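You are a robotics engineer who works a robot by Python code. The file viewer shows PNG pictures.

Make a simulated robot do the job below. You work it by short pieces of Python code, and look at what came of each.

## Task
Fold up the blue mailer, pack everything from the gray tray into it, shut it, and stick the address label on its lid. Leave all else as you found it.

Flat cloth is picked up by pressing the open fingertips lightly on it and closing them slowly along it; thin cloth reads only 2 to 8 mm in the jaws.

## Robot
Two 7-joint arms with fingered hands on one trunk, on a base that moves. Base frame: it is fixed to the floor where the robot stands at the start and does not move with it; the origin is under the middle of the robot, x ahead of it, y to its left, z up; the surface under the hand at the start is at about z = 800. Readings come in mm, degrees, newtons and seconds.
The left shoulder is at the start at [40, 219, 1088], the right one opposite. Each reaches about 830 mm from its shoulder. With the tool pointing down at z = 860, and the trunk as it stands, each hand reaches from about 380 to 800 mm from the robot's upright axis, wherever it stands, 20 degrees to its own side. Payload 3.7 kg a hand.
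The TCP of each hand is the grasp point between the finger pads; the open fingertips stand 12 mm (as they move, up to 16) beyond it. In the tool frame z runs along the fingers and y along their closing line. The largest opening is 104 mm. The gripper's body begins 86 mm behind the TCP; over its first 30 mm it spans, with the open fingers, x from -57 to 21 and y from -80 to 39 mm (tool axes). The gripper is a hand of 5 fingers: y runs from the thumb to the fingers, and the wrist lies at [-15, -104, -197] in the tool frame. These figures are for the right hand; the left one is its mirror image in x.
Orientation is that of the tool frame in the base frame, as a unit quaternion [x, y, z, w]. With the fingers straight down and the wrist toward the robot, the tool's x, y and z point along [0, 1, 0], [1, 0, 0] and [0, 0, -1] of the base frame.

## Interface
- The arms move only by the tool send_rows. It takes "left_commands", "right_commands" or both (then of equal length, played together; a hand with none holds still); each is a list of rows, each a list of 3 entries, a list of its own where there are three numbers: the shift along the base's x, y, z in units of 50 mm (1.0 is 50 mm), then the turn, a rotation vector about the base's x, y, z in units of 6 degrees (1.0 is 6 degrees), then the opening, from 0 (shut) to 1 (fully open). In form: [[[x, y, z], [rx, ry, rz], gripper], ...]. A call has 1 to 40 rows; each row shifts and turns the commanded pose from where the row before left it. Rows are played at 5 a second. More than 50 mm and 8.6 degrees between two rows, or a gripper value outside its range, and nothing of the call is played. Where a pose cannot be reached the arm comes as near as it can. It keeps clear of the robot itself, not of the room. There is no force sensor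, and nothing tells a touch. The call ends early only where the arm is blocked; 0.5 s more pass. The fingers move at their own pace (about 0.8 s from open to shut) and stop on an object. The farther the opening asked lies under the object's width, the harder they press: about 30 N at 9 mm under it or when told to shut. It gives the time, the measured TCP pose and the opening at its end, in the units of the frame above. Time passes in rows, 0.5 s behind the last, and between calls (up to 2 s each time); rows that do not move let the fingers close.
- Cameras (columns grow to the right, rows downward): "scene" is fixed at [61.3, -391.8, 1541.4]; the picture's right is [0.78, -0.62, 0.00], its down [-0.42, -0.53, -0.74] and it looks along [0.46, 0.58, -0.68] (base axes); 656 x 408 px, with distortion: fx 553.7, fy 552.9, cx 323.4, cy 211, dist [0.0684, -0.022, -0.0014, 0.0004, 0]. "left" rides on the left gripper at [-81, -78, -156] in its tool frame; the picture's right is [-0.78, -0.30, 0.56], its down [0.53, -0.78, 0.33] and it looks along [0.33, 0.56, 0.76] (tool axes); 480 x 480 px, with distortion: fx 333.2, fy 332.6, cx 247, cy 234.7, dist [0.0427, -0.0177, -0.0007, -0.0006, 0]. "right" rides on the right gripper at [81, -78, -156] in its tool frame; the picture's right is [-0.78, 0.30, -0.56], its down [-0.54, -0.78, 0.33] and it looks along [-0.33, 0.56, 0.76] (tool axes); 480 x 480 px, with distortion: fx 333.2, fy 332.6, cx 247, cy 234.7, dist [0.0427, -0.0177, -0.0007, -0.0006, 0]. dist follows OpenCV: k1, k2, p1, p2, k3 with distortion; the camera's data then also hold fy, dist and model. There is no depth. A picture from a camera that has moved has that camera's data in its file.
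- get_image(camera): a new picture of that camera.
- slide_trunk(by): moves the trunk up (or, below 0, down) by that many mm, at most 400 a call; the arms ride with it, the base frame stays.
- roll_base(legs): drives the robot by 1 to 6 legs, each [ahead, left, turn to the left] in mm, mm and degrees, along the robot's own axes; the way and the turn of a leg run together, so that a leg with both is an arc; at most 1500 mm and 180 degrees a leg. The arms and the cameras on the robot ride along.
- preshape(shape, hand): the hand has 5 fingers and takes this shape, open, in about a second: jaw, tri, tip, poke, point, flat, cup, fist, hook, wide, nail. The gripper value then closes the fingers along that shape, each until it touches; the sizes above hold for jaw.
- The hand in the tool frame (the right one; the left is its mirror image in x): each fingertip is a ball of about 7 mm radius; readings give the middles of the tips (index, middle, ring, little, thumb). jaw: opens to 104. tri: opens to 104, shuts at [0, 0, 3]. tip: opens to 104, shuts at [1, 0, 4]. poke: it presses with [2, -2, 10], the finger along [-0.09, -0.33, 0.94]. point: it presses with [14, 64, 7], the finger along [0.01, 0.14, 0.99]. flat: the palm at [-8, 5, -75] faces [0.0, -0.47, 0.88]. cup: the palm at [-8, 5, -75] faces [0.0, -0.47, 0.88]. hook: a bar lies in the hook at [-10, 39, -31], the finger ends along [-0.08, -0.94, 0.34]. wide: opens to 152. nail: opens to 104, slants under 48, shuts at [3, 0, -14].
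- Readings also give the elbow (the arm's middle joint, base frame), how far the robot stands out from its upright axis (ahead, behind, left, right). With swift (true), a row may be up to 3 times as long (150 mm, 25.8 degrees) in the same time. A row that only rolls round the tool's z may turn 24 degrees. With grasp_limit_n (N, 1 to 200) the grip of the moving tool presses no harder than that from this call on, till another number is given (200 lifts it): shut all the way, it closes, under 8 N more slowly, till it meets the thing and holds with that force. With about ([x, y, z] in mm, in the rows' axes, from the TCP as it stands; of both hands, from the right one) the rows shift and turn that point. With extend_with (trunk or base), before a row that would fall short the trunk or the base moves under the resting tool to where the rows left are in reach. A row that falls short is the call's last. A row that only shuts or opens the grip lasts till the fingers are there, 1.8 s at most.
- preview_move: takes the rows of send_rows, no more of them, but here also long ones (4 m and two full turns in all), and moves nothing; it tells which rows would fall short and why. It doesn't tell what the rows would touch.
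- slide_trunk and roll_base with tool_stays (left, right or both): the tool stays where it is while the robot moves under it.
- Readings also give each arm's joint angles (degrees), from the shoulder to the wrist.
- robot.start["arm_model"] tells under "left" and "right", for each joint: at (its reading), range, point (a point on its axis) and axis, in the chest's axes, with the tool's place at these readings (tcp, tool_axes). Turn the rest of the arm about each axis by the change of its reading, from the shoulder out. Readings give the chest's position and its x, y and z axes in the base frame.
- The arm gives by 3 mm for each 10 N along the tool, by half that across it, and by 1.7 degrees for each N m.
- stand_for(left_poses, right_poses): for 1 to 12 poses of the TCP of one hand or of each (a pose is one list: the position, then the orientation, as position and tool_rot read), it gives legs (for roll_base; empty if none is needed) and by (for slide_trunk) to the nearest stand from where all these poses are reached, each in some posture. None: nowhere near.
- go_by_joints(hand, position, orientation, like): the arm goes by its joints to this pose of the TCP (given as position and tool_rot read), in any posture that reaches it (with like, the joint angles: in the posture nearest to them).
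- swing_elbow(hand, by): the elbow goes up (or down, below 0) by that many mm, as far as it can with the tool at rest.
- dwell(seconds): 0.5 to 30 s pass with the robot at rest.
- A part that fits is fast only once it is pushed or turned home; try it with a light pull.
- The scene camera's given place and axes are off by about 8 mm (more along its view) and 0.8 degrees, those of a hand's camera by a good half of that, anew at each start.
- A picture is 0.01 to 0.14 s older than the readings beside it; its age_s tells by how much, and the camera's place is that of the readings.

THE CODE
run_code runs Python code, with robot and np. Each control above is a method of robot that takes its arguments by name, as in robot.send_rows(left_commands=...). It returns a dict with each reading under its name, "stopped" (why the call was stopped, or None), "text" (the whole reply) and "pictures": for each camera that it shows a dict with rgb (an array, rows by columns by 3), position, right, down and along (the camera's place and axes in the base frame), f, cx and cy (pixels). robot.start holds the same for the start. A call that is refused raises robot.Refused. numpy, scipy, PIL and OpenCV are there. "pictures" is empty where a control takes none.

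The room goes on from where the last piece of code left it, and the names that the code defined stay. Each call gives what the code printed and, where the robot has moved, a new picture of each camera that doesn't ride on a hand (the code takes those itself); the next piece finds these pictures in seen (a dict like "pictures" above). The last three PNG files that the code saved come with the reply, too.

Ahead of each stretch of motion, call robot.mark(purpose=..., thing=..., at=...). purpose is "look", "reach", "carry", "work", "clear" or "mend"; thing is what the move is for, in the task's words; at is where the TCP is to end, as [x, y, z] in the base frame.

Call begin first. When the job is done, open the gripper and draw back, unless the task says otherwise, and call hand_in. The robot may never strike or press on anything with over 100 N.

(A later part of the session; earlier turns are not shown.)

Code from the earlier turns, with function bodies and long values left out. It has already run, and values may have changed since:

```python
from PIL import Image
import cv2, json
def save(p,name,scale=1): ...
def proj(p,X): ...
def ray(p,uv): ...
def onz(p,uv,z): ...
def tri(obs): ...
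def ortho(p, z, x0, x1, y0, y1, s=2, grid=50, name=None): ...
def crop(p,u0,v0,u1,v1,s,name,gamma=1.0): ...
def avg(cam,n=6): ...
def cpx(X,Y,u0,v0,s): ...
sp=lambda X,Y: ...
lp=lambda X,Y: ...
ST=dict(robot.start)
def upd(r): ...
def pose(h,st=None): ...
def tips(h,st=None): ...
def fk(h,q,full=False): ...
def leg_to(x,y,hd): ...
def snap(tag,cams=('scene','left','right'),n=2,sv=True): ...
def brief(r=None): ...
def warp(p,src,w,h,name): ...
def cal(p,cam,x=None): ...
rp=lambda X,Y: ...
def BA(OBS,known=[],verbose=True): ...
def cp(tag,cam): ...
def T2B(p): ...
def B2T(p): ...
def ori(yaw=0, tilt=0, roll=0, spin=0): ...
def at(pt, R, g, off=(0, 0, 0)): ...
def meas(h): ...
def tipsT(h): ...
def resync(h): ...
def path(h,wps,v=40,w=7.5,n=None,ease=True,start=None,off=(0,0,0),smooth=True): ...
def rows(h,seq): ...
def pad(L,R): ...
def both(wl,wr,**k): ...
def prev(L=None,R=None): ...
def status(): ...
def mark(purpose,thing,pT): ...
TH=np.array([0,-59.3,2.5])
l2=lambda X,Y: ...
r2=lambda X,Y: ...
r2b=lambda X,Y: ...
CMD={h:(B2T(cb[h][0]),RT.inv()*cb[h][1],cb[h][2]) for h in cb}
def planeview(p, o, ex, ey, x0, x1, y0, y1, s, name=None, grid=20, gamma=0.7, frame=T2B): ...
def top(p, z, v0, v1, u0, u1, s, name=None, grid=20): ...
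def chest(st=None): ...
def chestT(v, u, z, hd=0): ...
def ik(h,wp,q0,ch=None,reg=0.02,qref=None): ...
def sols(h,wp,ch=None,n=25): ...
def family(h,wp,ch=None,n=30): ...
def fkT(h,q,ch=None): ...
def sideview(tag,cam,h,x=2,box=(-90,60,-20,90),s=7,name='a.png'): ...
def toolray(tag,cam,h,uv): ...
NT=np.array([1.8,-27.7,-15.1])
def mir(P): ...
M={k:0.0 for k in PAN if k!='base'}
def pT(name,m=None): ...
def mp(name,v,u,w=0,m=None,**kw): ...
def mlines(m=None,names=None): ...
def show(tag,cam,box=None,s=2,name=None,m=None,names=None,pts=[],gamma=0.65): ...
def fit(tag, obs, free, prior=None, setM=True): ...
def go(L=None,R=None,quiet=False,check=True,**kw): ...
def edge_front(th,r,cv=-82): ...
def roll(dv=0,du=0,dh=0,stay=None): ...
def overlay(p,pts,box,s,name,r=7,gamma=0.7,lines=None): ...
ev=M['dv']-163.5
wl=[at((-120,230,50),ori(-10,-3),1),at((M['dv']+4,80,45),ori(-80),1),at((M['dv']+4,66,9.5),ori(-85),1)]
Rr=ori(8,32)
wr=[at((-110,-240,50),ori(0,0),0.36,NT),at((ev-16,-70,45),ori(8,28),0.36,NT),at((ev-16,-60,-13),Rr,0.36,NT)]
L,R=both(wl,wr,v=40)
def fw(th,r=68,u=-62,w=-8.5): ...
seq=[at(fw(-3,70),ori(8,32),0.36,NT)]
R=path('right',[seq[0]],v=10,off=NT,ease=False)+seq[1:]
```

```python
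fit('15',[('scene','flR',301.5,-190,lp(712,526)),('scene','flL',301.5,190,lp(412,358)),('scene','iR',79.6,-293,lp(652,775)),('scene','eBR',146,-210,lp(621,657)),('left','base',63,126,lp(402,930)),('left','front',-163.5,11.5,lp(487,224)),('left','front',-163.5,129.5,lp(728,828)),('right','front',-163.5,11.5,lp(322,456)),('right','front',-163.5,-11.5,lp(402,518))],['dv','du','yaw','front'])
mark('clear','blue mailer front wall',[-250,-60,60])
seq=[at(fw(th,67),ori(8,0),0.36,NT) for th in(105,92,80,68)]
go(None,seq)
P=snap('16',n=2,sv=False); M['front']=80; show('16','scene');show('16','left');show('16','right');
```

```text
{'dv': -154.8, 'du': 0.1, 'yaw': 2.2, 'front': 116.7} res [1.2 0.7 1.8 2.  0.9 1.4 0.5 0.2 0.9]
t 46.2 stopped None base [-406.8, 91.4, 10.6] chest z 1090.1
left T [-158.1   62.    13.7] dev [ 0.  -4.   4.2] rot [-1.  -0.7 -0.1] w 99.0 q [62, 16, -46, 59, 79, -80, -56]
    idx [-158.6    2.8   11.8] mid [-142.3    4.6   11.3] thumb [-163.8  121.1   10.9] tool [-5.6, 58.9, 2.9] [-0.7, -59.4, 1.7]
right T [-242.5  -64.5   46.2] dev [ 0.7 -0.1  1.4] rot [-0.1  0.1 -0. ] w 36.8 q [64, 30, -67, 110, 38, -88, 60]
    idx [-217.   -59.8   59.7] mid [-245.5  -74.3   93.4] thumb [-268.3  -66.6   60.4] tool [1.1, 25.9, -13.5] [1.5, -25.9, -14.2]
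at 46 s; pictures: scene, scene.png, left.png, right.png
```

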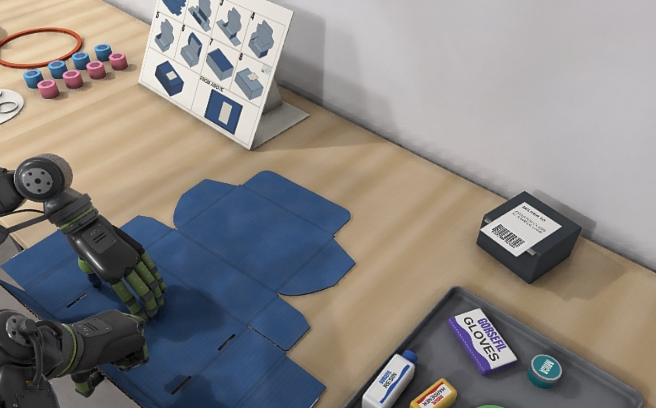

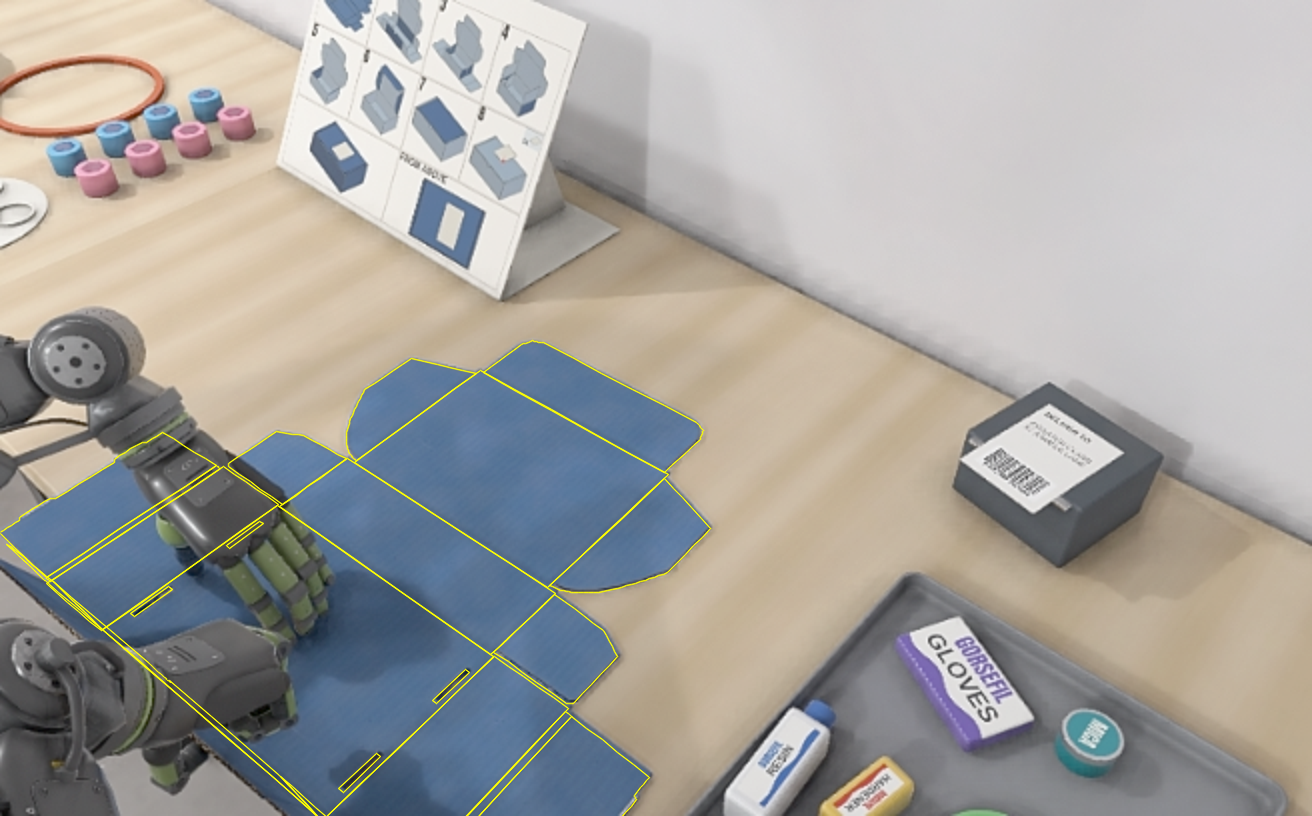

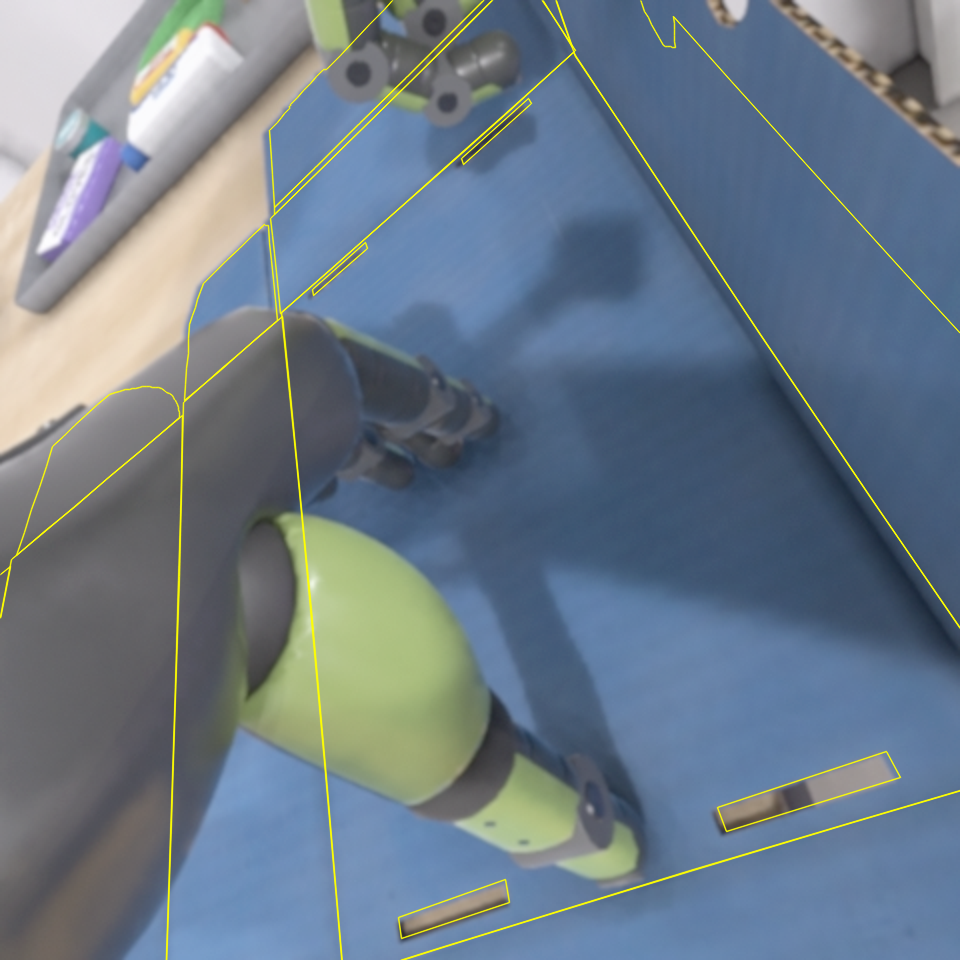

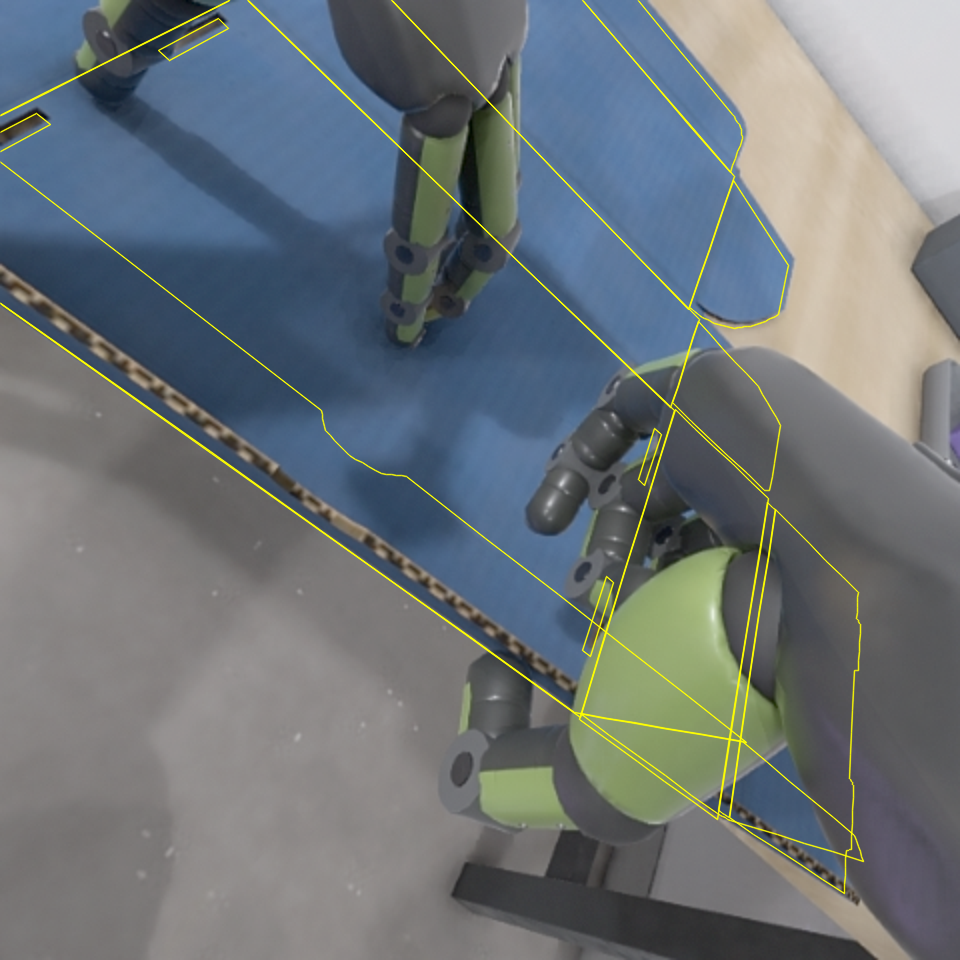

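```python
fit('16',[('right','front',-163.5,11.5,lp(276,470)),('right','front',-163.5,-11.5,lp(366,539)),('left','front',-163.5,11.5,lp(776,3))],['front'])
seq=[at(fw(th,68),ori(8,t),0.36,NT) for th,t in((56,4),(45,9),(35,14))]
go(None,seq)
P=snap('17',n=2,sv=False); M['front']=55; show('17','scene');show('17','left');show('17','right');
```

```text
{'front': 67.8} res [ 1.5  2.3 18.3]
t 47.9 stopped None base [-406.8, 91.4, 10.6] chest z 1090.1
left T [-158.2   61.8   13.6] dev [-0.1 -4.2  4.1] rot [-1.1 -0.7 -0.2] w 97.2 q [62, 16, -46, 59, 80, -80, -56]
    idx [-158.8    2.6   11.8] mid [-142.6    4.4   11.3] thumb [-163.1  120.5   11.4] tool [-5.6, 58.9, 2.9] [0.0, -58.9, 1.0]
right T [-268.2  -64.9   24.2] dev [-0.3  0.1 -0.9] rot [ 0.  -0.  -0.2] w 37.2 q [55, 34, -72, 122, 16, -83, 69]
    idx [-246.7  -60.9   43.6] mid [-282.5  -76.3   68.9] thumb [-298.1  -67.5   32. ] tool [1.1, 25.9, -13.5] [1.5, -27.2, -14.8]
at 48 s; pictures: scene, scene.png, left.png, right.png
```

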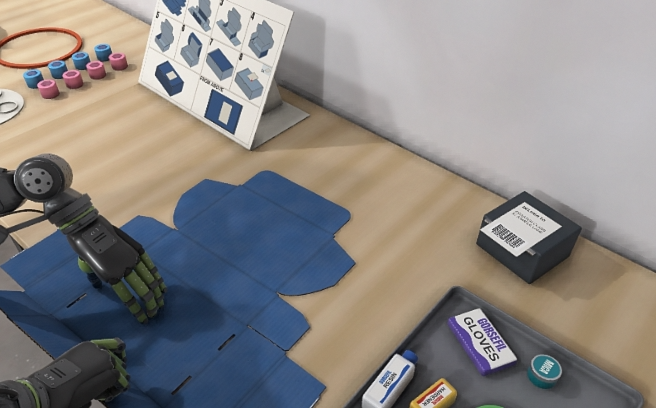

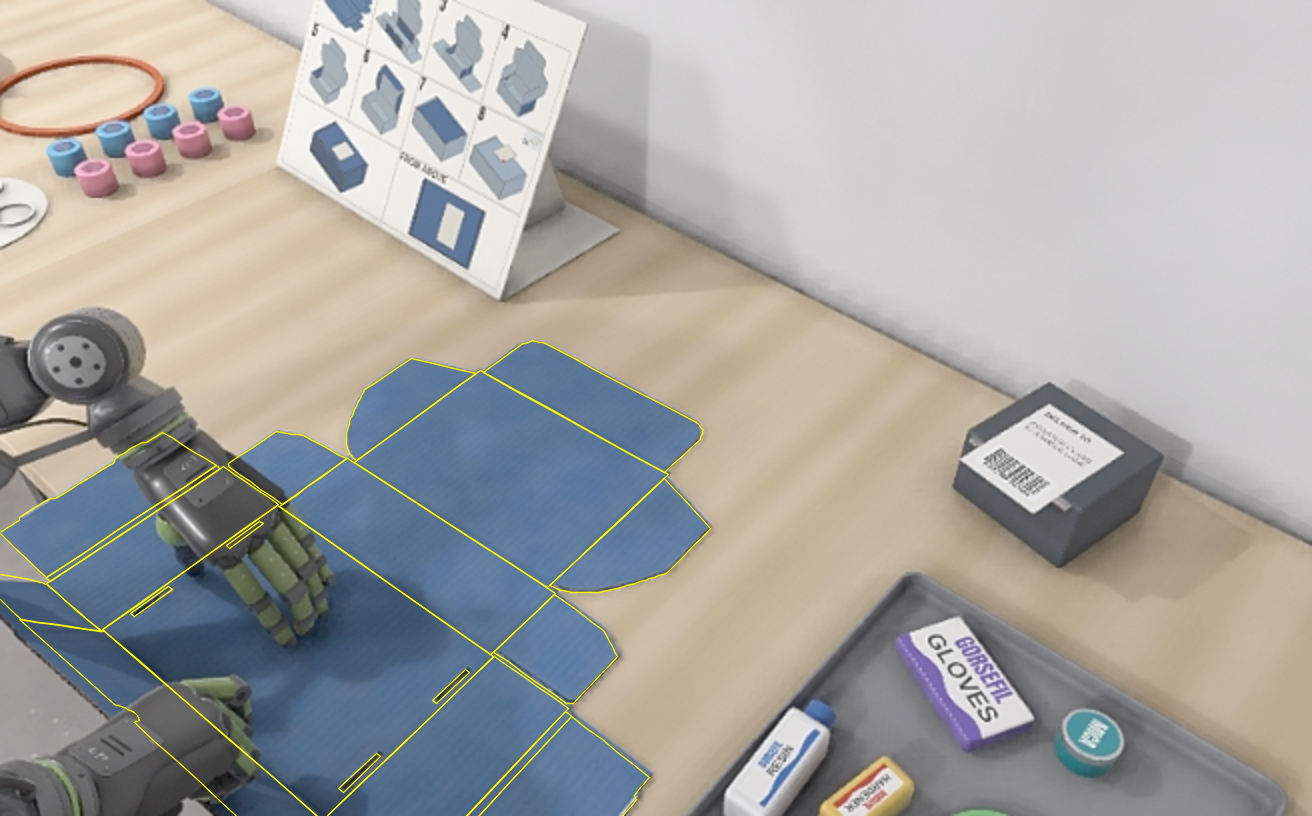

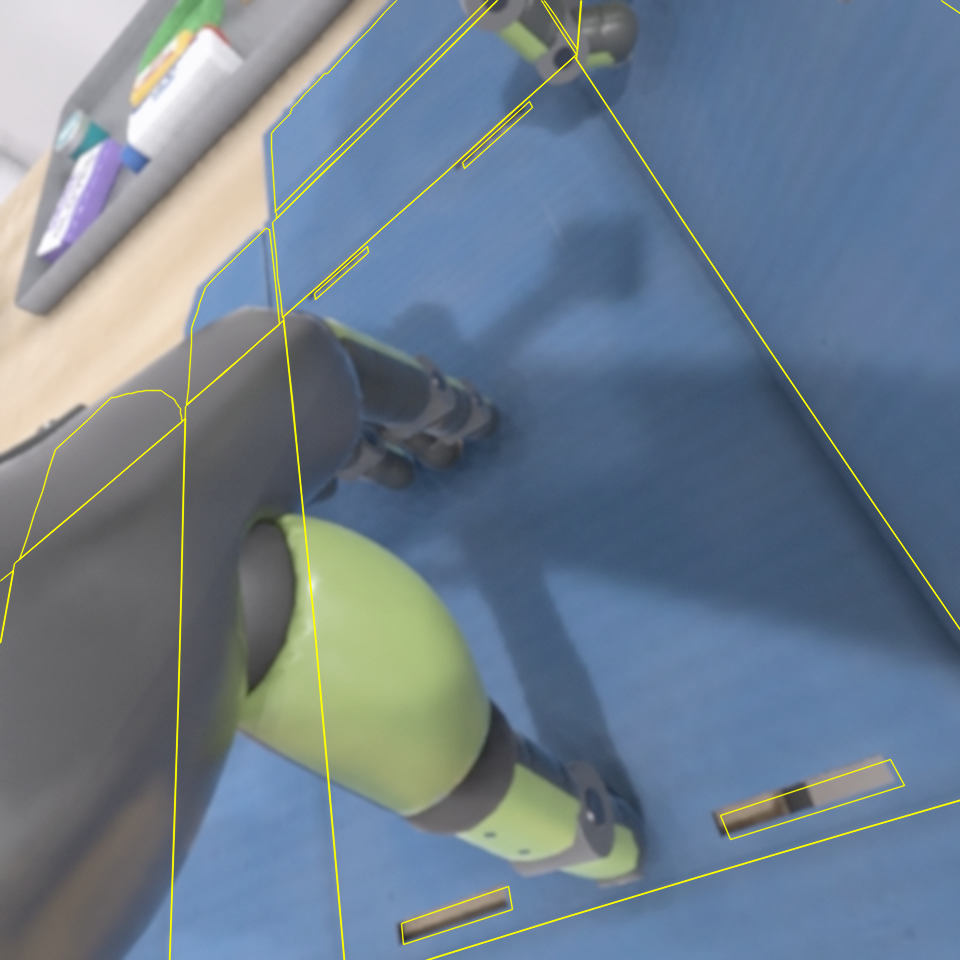

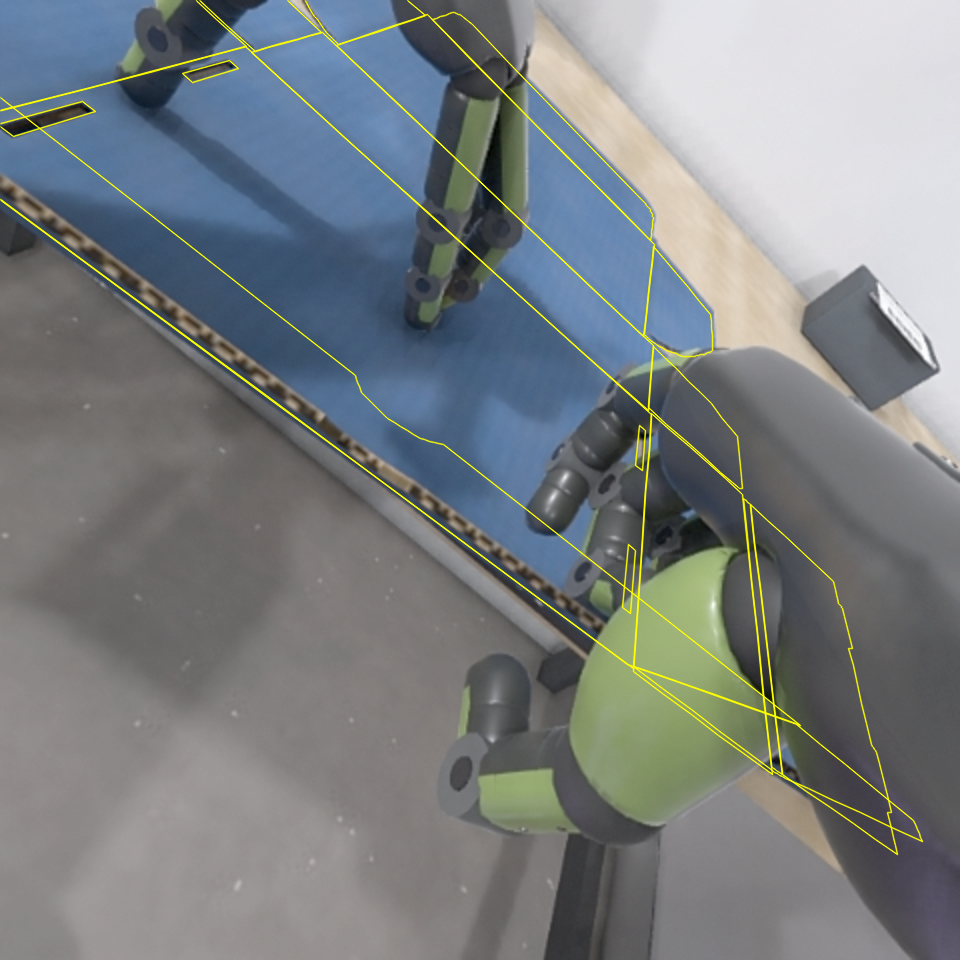

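```python
fit('17',[('right','front',-163.5,11.5,lp(321,419)),('right','front',-163.5,-11.5,lp(413,489))],['front'])
mark('work','blue mailer front wall',[-150,-60,15])
p0=meas('left')[0]; CMD['left']=(p0-np.array([0,0,4.]),CMD['left'][1],1.0)
hp=mp('base',35,54); 
L=path('left',[at(p0+[5,0,14],ori(-85),1),at((hp[0]-3,hp[1],27),ori(-83),1),at((hp[0],hp[1],7),ori(-83),1)],v=15)
go(L,None)
seq=[at(fw(th,67,-60),ori(6,t),0.36,NT) for th,t in [(46,10),(58,6)]+[(a,3) for a in (70,82,94,106,118,130,141,151,160,167,172)]]
go(None,seq+[seq[-1]]*2)
P=snap('18',n=2,sv=False); M['front']=170; show('18','scene');show('18','left');show('18','right');
```

```text
{'front': 46.3} res [0.6 1.2]
t 49.9 stopped None base [-406.9, 91.4, 10.6] chest z 1090.0
left T [-120.5   58.1   12.1] dev [1.4 2.8 5.1] rot [-0.8 -0.5  0. ] w 96.8 q [68, 10, -46, 41, 79, -79, -63]
    idx [-118.9   -1.1   10.1] mid [-102.1    0.6   10.1] thumb [-127.7  116.6   10.2] tool [-5.6, 58.9, 2.9] [0.0, -58.9, 1.0]
right T [-268.2  -64.2   25.8] dev [-0.3  0.8  0.7] rot [-0.  -0.2  0. ] w 37.2 q [55, 34, -72, 122, 16, -84, 69]
    idx [-246.8  -60.1   45.2] mid [-282.6  -75.6   70.5] thumb [-298.1  -66.9   33.5] tool [1.1, 25.9, -13.5] [1.5, -27.2, -14.8]
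t 53.6 stopped None base [-407.0, 91.3, 10.5] chest z 1088.0
left T [-122.1   57.2   13. ] dev [-0.1  1.9  6. ] rot [-1.  -0.9  0.2] w 98.2 q [68, 9, -46, 40, 79, -78, -64]
    idx [-120.2   -2.    11.1] mid [-104.9   -0.2   10. ] thumb [-129.2  114.8    9.8] tool [-5.6, 58.9, 2.9] [0.1, -58.1, 2.1]
right T [-148.   -55.9   29.5] dev [-3.6  3.6 24.4] rot [ 0.4 -0.2  0.1] w 37.3 q [65, 21, -67, 86, 35, -75, 51]
    idx [-123.1  -52.2   44.5] mid [-154.   -66.2   76.3] thumb [-174.   -59.    45.2] tool [1.1, 25.9, -13.5] [-0.2, -25.3, -17.2]
at 54 s; pictures: scene, scene.png, left.png, right.png
```

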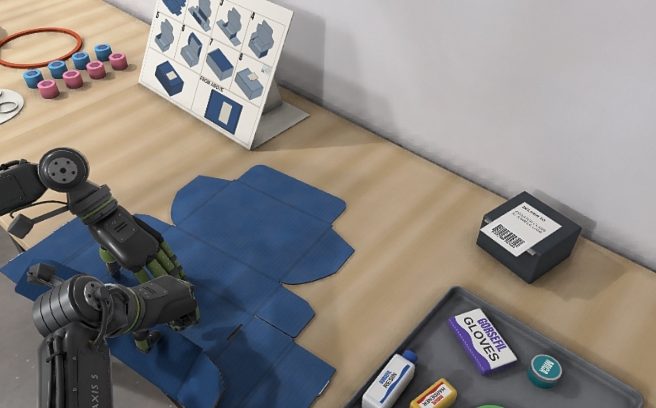

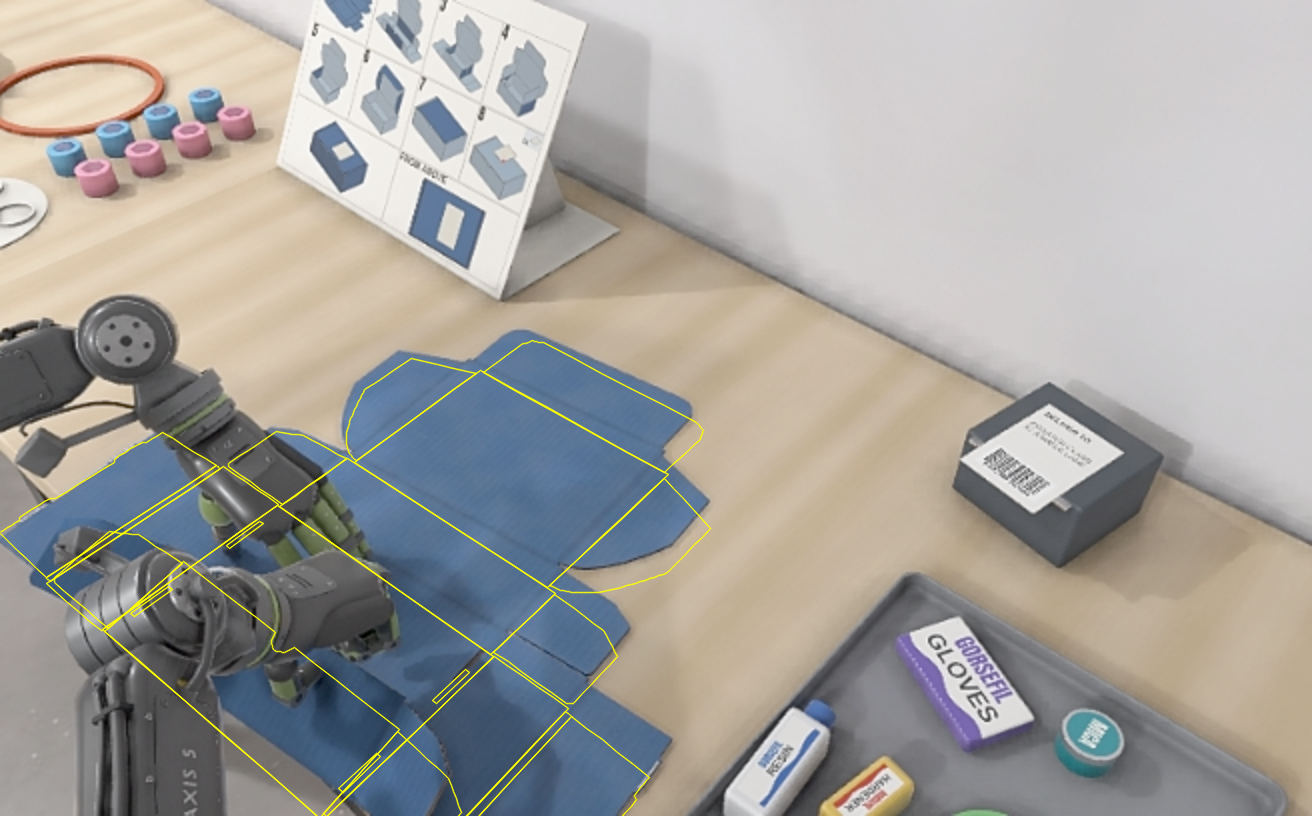

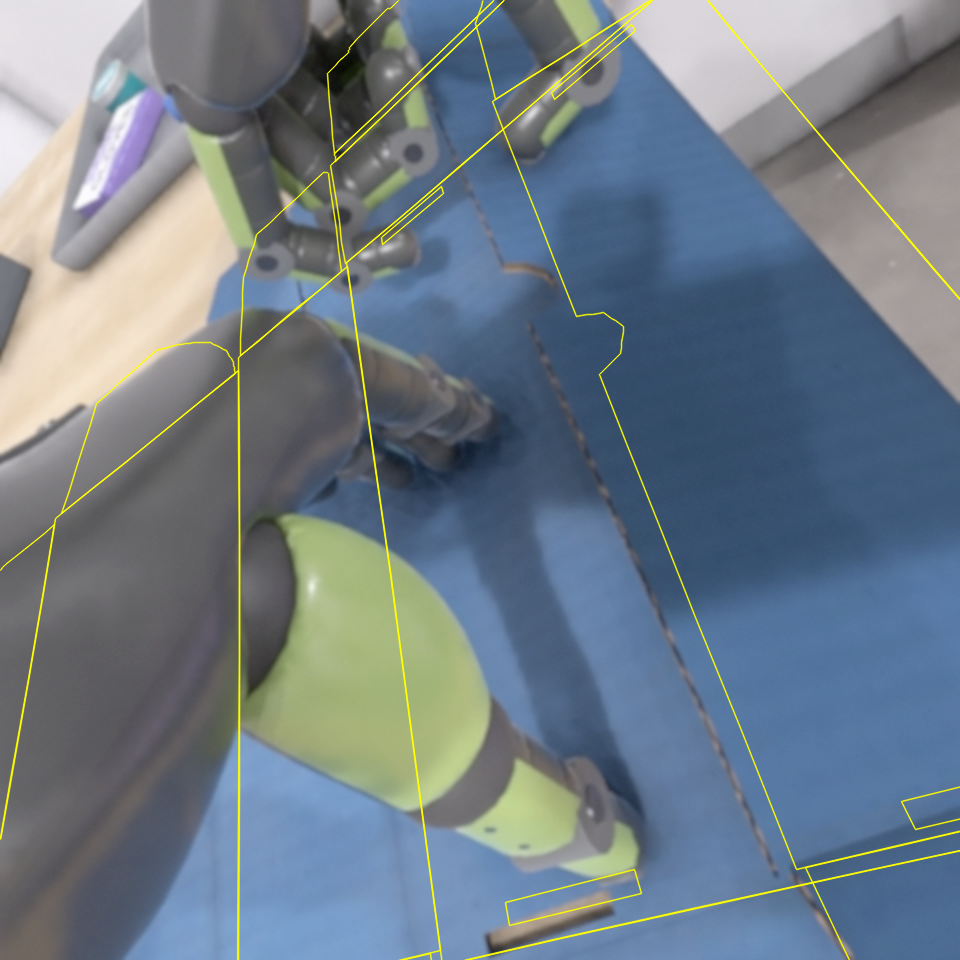

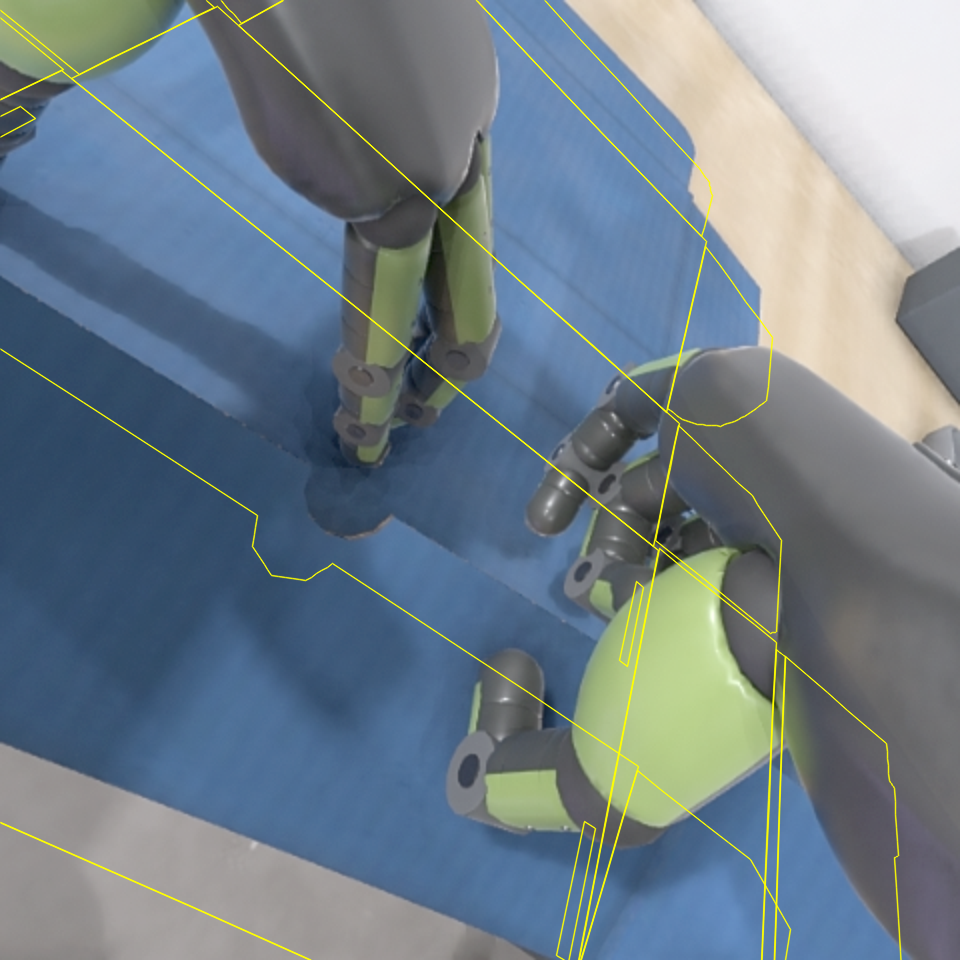

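```python
print(fkT('right',np.array(ST['right_joint angles']))[0],meas('right')[0],CMD['right'][0])
print(fkT('left',np.array(ST['left_joint angles']))[0],meas('left')[0],CMD['left'][0])
r=robot.preview_move(right_commands=[[[0,0,0],[0,0,0],0.36]]); print(r['text']); print(np.round(tips('right')))
M['front']=140
fit('18',[('scene','flR',301.5,-190,lp(710,501)),('scene','flL',301.5,190,lp(400,351)),('scene','iR',79.6,-293,lp(672,738)),('scene','eBR',146,-210,lp(630,628)),('left','base',63,126,lp(488,943)),('left','front',-163.5,11.5,lp(530,324)),('left','front',-163.5,-11.5,lp(503,266)),('left','front',-163.5,129.5,lp(776,874)),('right','front',-163.5,-11.5,lp(392,516))],['dv','du','yaw','front'])
show('18','scene',(0,220,330,408),4);
```

```text
[-150.66856859  -57.17513884   30.41675465] [-147.95246328  -55.86141814   29.5       ] [-144.35186847  -59.50141462    5.11227636]
[-125.46006207   57.68729915   14.96901439] [-122.05094498   57.22116827   13.        ] [-121.93949238   55.36404089    7.        ]
every row is in reach
right fingertips at the last pose, as now bent (base frame): [[217.0, 159.0, 820.0], [190.0, 139.0, 852.0], [192.0, 123.0, 860.0], [194.0, 111.0, 867.0], [169.0, 142.0, 821.0]]
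[[213. 161. 844.]
 [185. 141. 876.]
 [188. 125. 884.]
 [191. 113. 890.]
 [164. 144. 845.]]
{'dv': -139.4, 'du': 1.3, 'yaw': 5.9, 'front': 145.9} res [0.9 1.2 1.  1.2 0.3 0.6 1.4 1.1 0.3]
at 54 s; pictures: scene, scene.png
```

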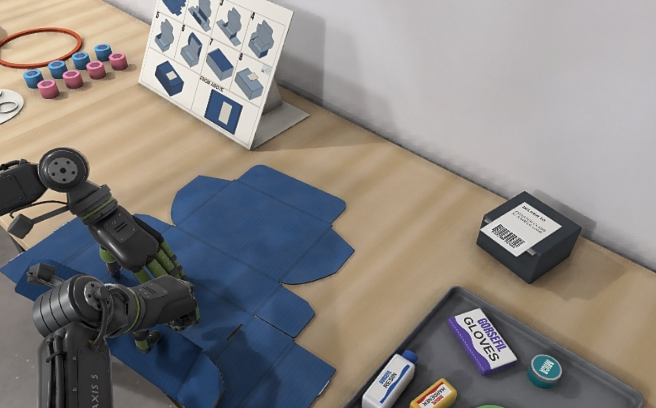

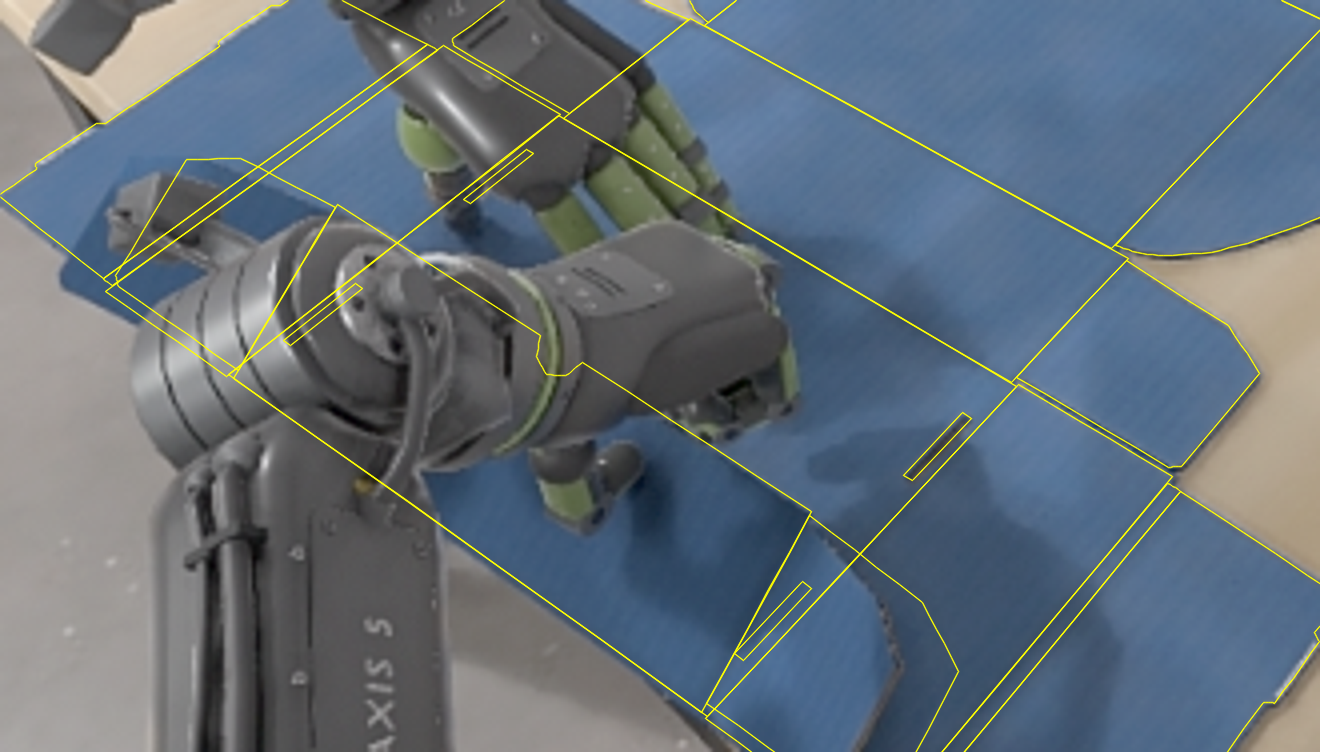

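```python
mark('clear','blue mailer front wall',[-250,-60,60])
pm=meas('right')[0]
seq=[(pm+np.array([0,0,-8]),CMD['right'][1],0.36),(pm+np.array([0,0,2]),CMD['right'][1],0.36)]
seq+=[at(fw(th,66,-60),ori(6,t),0.36,NT) for th,t in [(128,3),(114,3),(100,3),(88,3),(76,3),(64,4),(54,6)]]
go(None,seq)
P=snap('19',n=2,sv=False); M['front']=65; show('19','scene');show('19','left');show('19','right');
```

```text
t 55.9 stopped None base [-406.9, 91.3, 10.6] chest z 1088.2
left T [-122.4   57.2   12.6] dev [-0.4  1.8  5.6] rot [-1.3 -0.5 -0.5] w 103.4 q [68, 10, -45, 41, 79, -79, -64]
    idx [-121.2   -2.    11. ] mid [-104.4   -0.4    9.8] thumb [-128.8  114.9    9.1] tool [-5.6, 58.9, 2.9] [0.1, -58.1, 2.1]
right T [-235.   -70.5   37.2] dev [-0.5  0.2 -0.1] rot [-0.   0.2 -0.3] w 36.5 q [61, 31, -68, 112, 30, -85, 63]
    idx [-210.8  -67.    53.3] mid [-243.2  -80.7   83.7] thumb [-262.3  -71.3   49.9] tool [1.1, 25.9, -13.5] [2.0, -25.8, -15.4]
at 56 s; pictures: scene, scene.png, left.png, right.png
```

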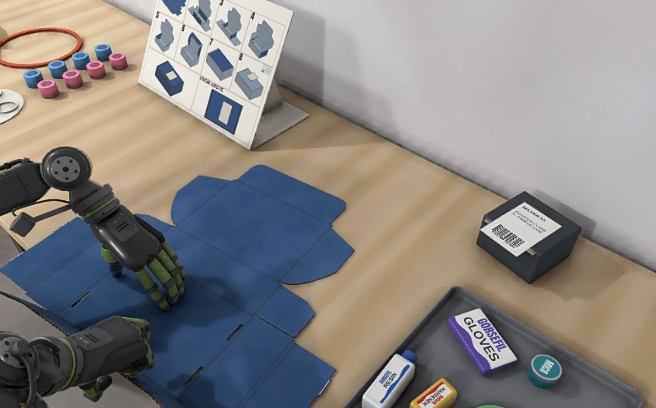

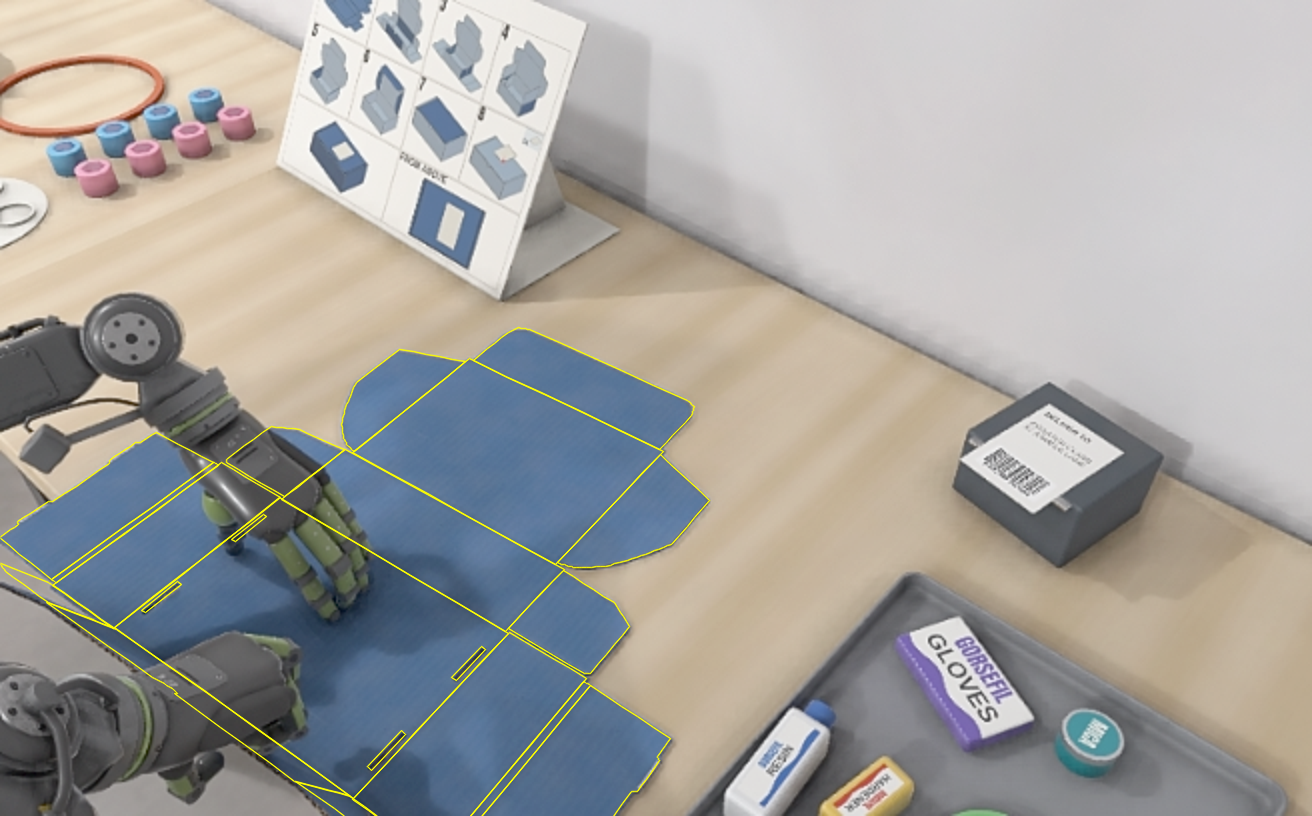

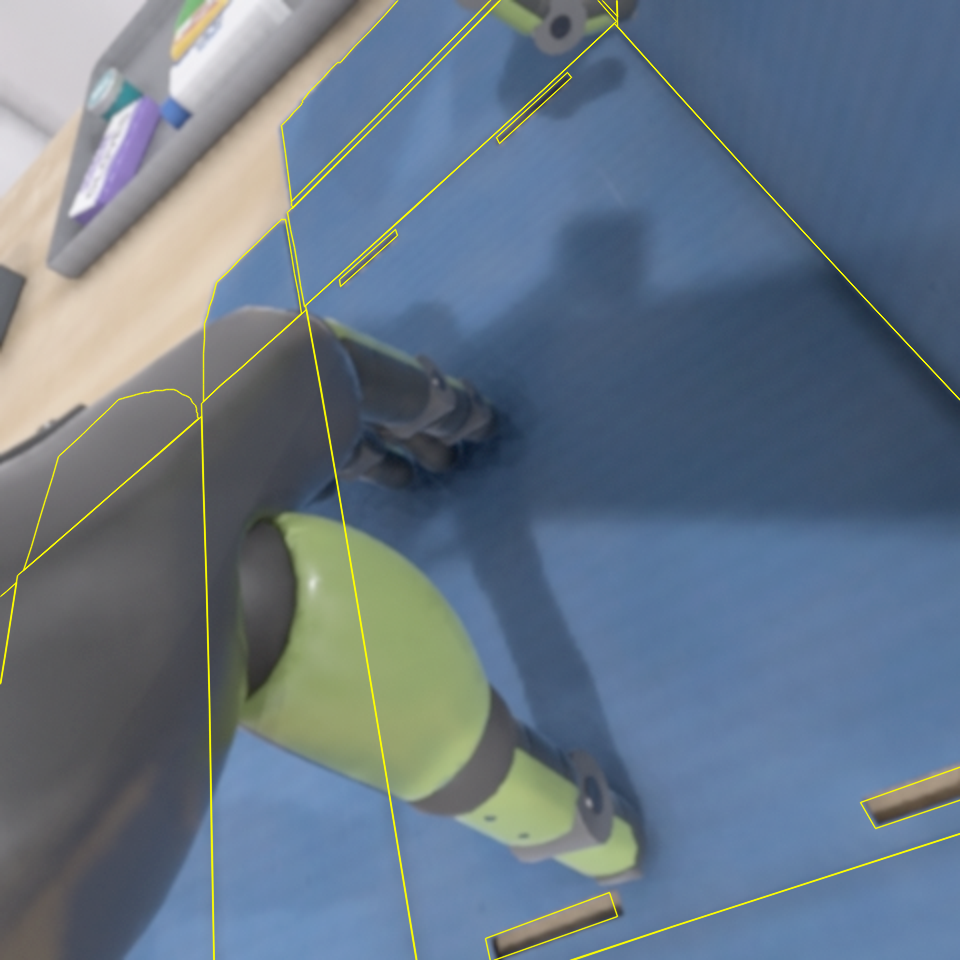

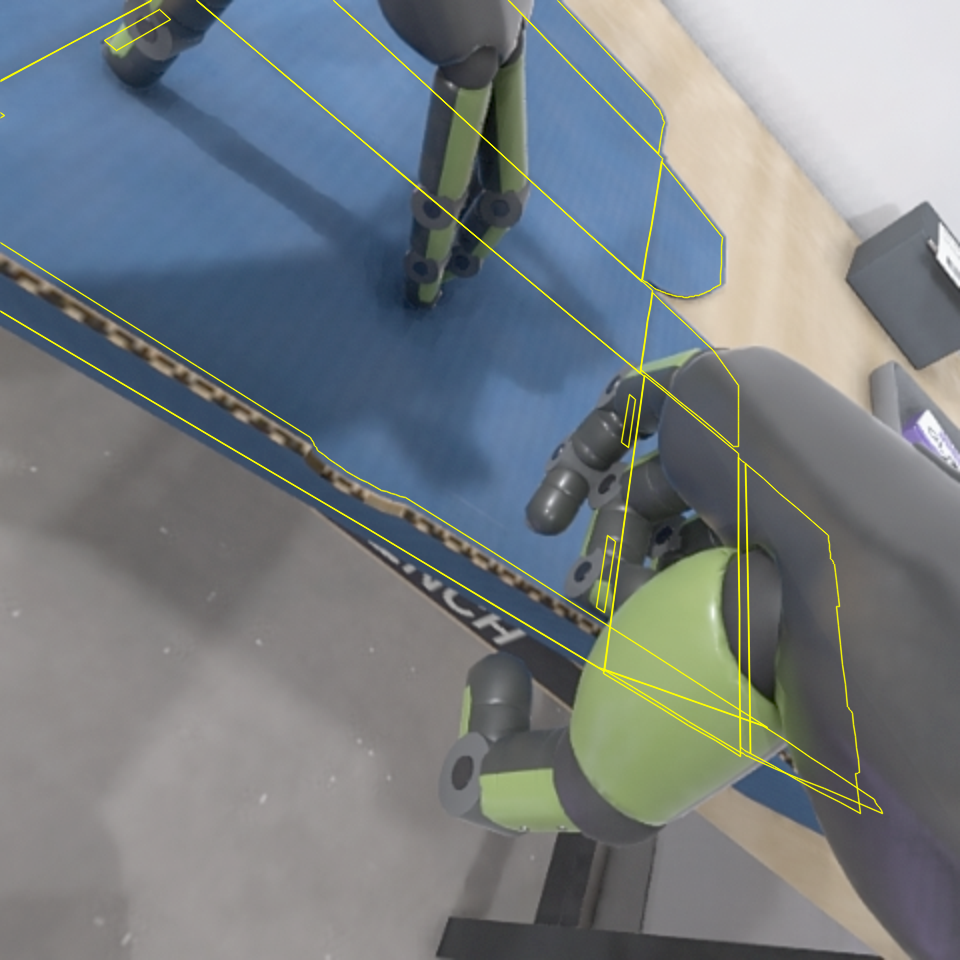

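```python
fit('19',[('right','front',-163.5,11.5,lp(306,450)),('right','front',-163.5,-11.5,lp(405,513))],['front'])
def setof(a): return max(0,0.59*(a-39))
def ear_path(ear,wall,th0,angles,vv,uu,c=0.33,w=-9.5):
    out=[]
    for ps in angles:
        d=c*(max(ps,0)-setof(ps))*np.cos(np.radians(ps))
        out.append(mp(ear,vv,uu,w,**{ear:ps,wall:th0+d}))
    return out
resync('right')
mark('work','blue mailer front right ear',[-200,-100,90])
th0=M['front']
ang=[-30,-10,10,30,50,70,90,105,120,135]
pp=ear_path('eFR','front',th0,ang,-136,-181)
print(np.round(pp))
p0=CMD['right'][0]
Re=ori(8,38)
R=path('right',[at(p0+[-16,-3,32],ori(6,10),0.36),at(pp[0]+[-18,25,40],ori(8,30),0.9,TH),at(pp[0],Re,1,TH)],v=30)
R2=path('right',[at(p,Re,1,TH) for p in pp[1:]],v=14,off=TH,start=R[-1])
prev(None,R+R2)
go(None,R)
P=snap('20',n=2,sv=False); show('20','scene');show('20','right');
```

```text
{'front': 62.6} res [2.2 3.9]
[[-260. -182.   30.]
 [-245. -189.   37.]
 [-227. -191.   47.]
 [-206. -185.   54.]
 [-191. -175.   59.]
 [-185. -160.   65.]
 [-188. -143.   70.]
 [-195. -131.   72.]
 [-207. -118.   71.]
 [-220. -107.   67.]]
every row is in reach
right fingertips at the last pose, as now bent (base frame): [[183.0, 108.0, 933.0], [145.0, 83.0, 940.0], [144.0, 66.0, 945.0], [143.0, 53.0, 950.0], [144.0, 94.0, 901.0]]
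t 58.0 stopped None base [-406.8, 91.4, 10.6] chest z 1090.2
left T [-121.2   57.5   12.4] dev [0.8 2.2 5.4] rot [-1.3 -0.6 -0.3] w 97.6 q [68, 10, -45, 41, 79, -79, -64]
    idx [-119.9   -1.7   10.8] mid [-103.    -0.     9.6] thumb [-128.9  117.2    9.6] tool [-5.6, 58.9, 2.9] [-0.8, -60.2, 1.4]
right T [-215.6 -174.8   68.5] dev [-0.3  0.4 -0.2] rot [-0.2 -0.1  0.3] w 98.3 q [45, 56, -65, 124, -8, -55, 76]
    idx [-168.4 -168.4  103.4] mid [-246.5 -188.6  103. ] thumb [-260.4 -181.2   30.7] tool [-0.6, 59.0, 1.9] [0.3, -58.9, 1.8]
at 59 s; pictures: scene, scene.png, right.png
```

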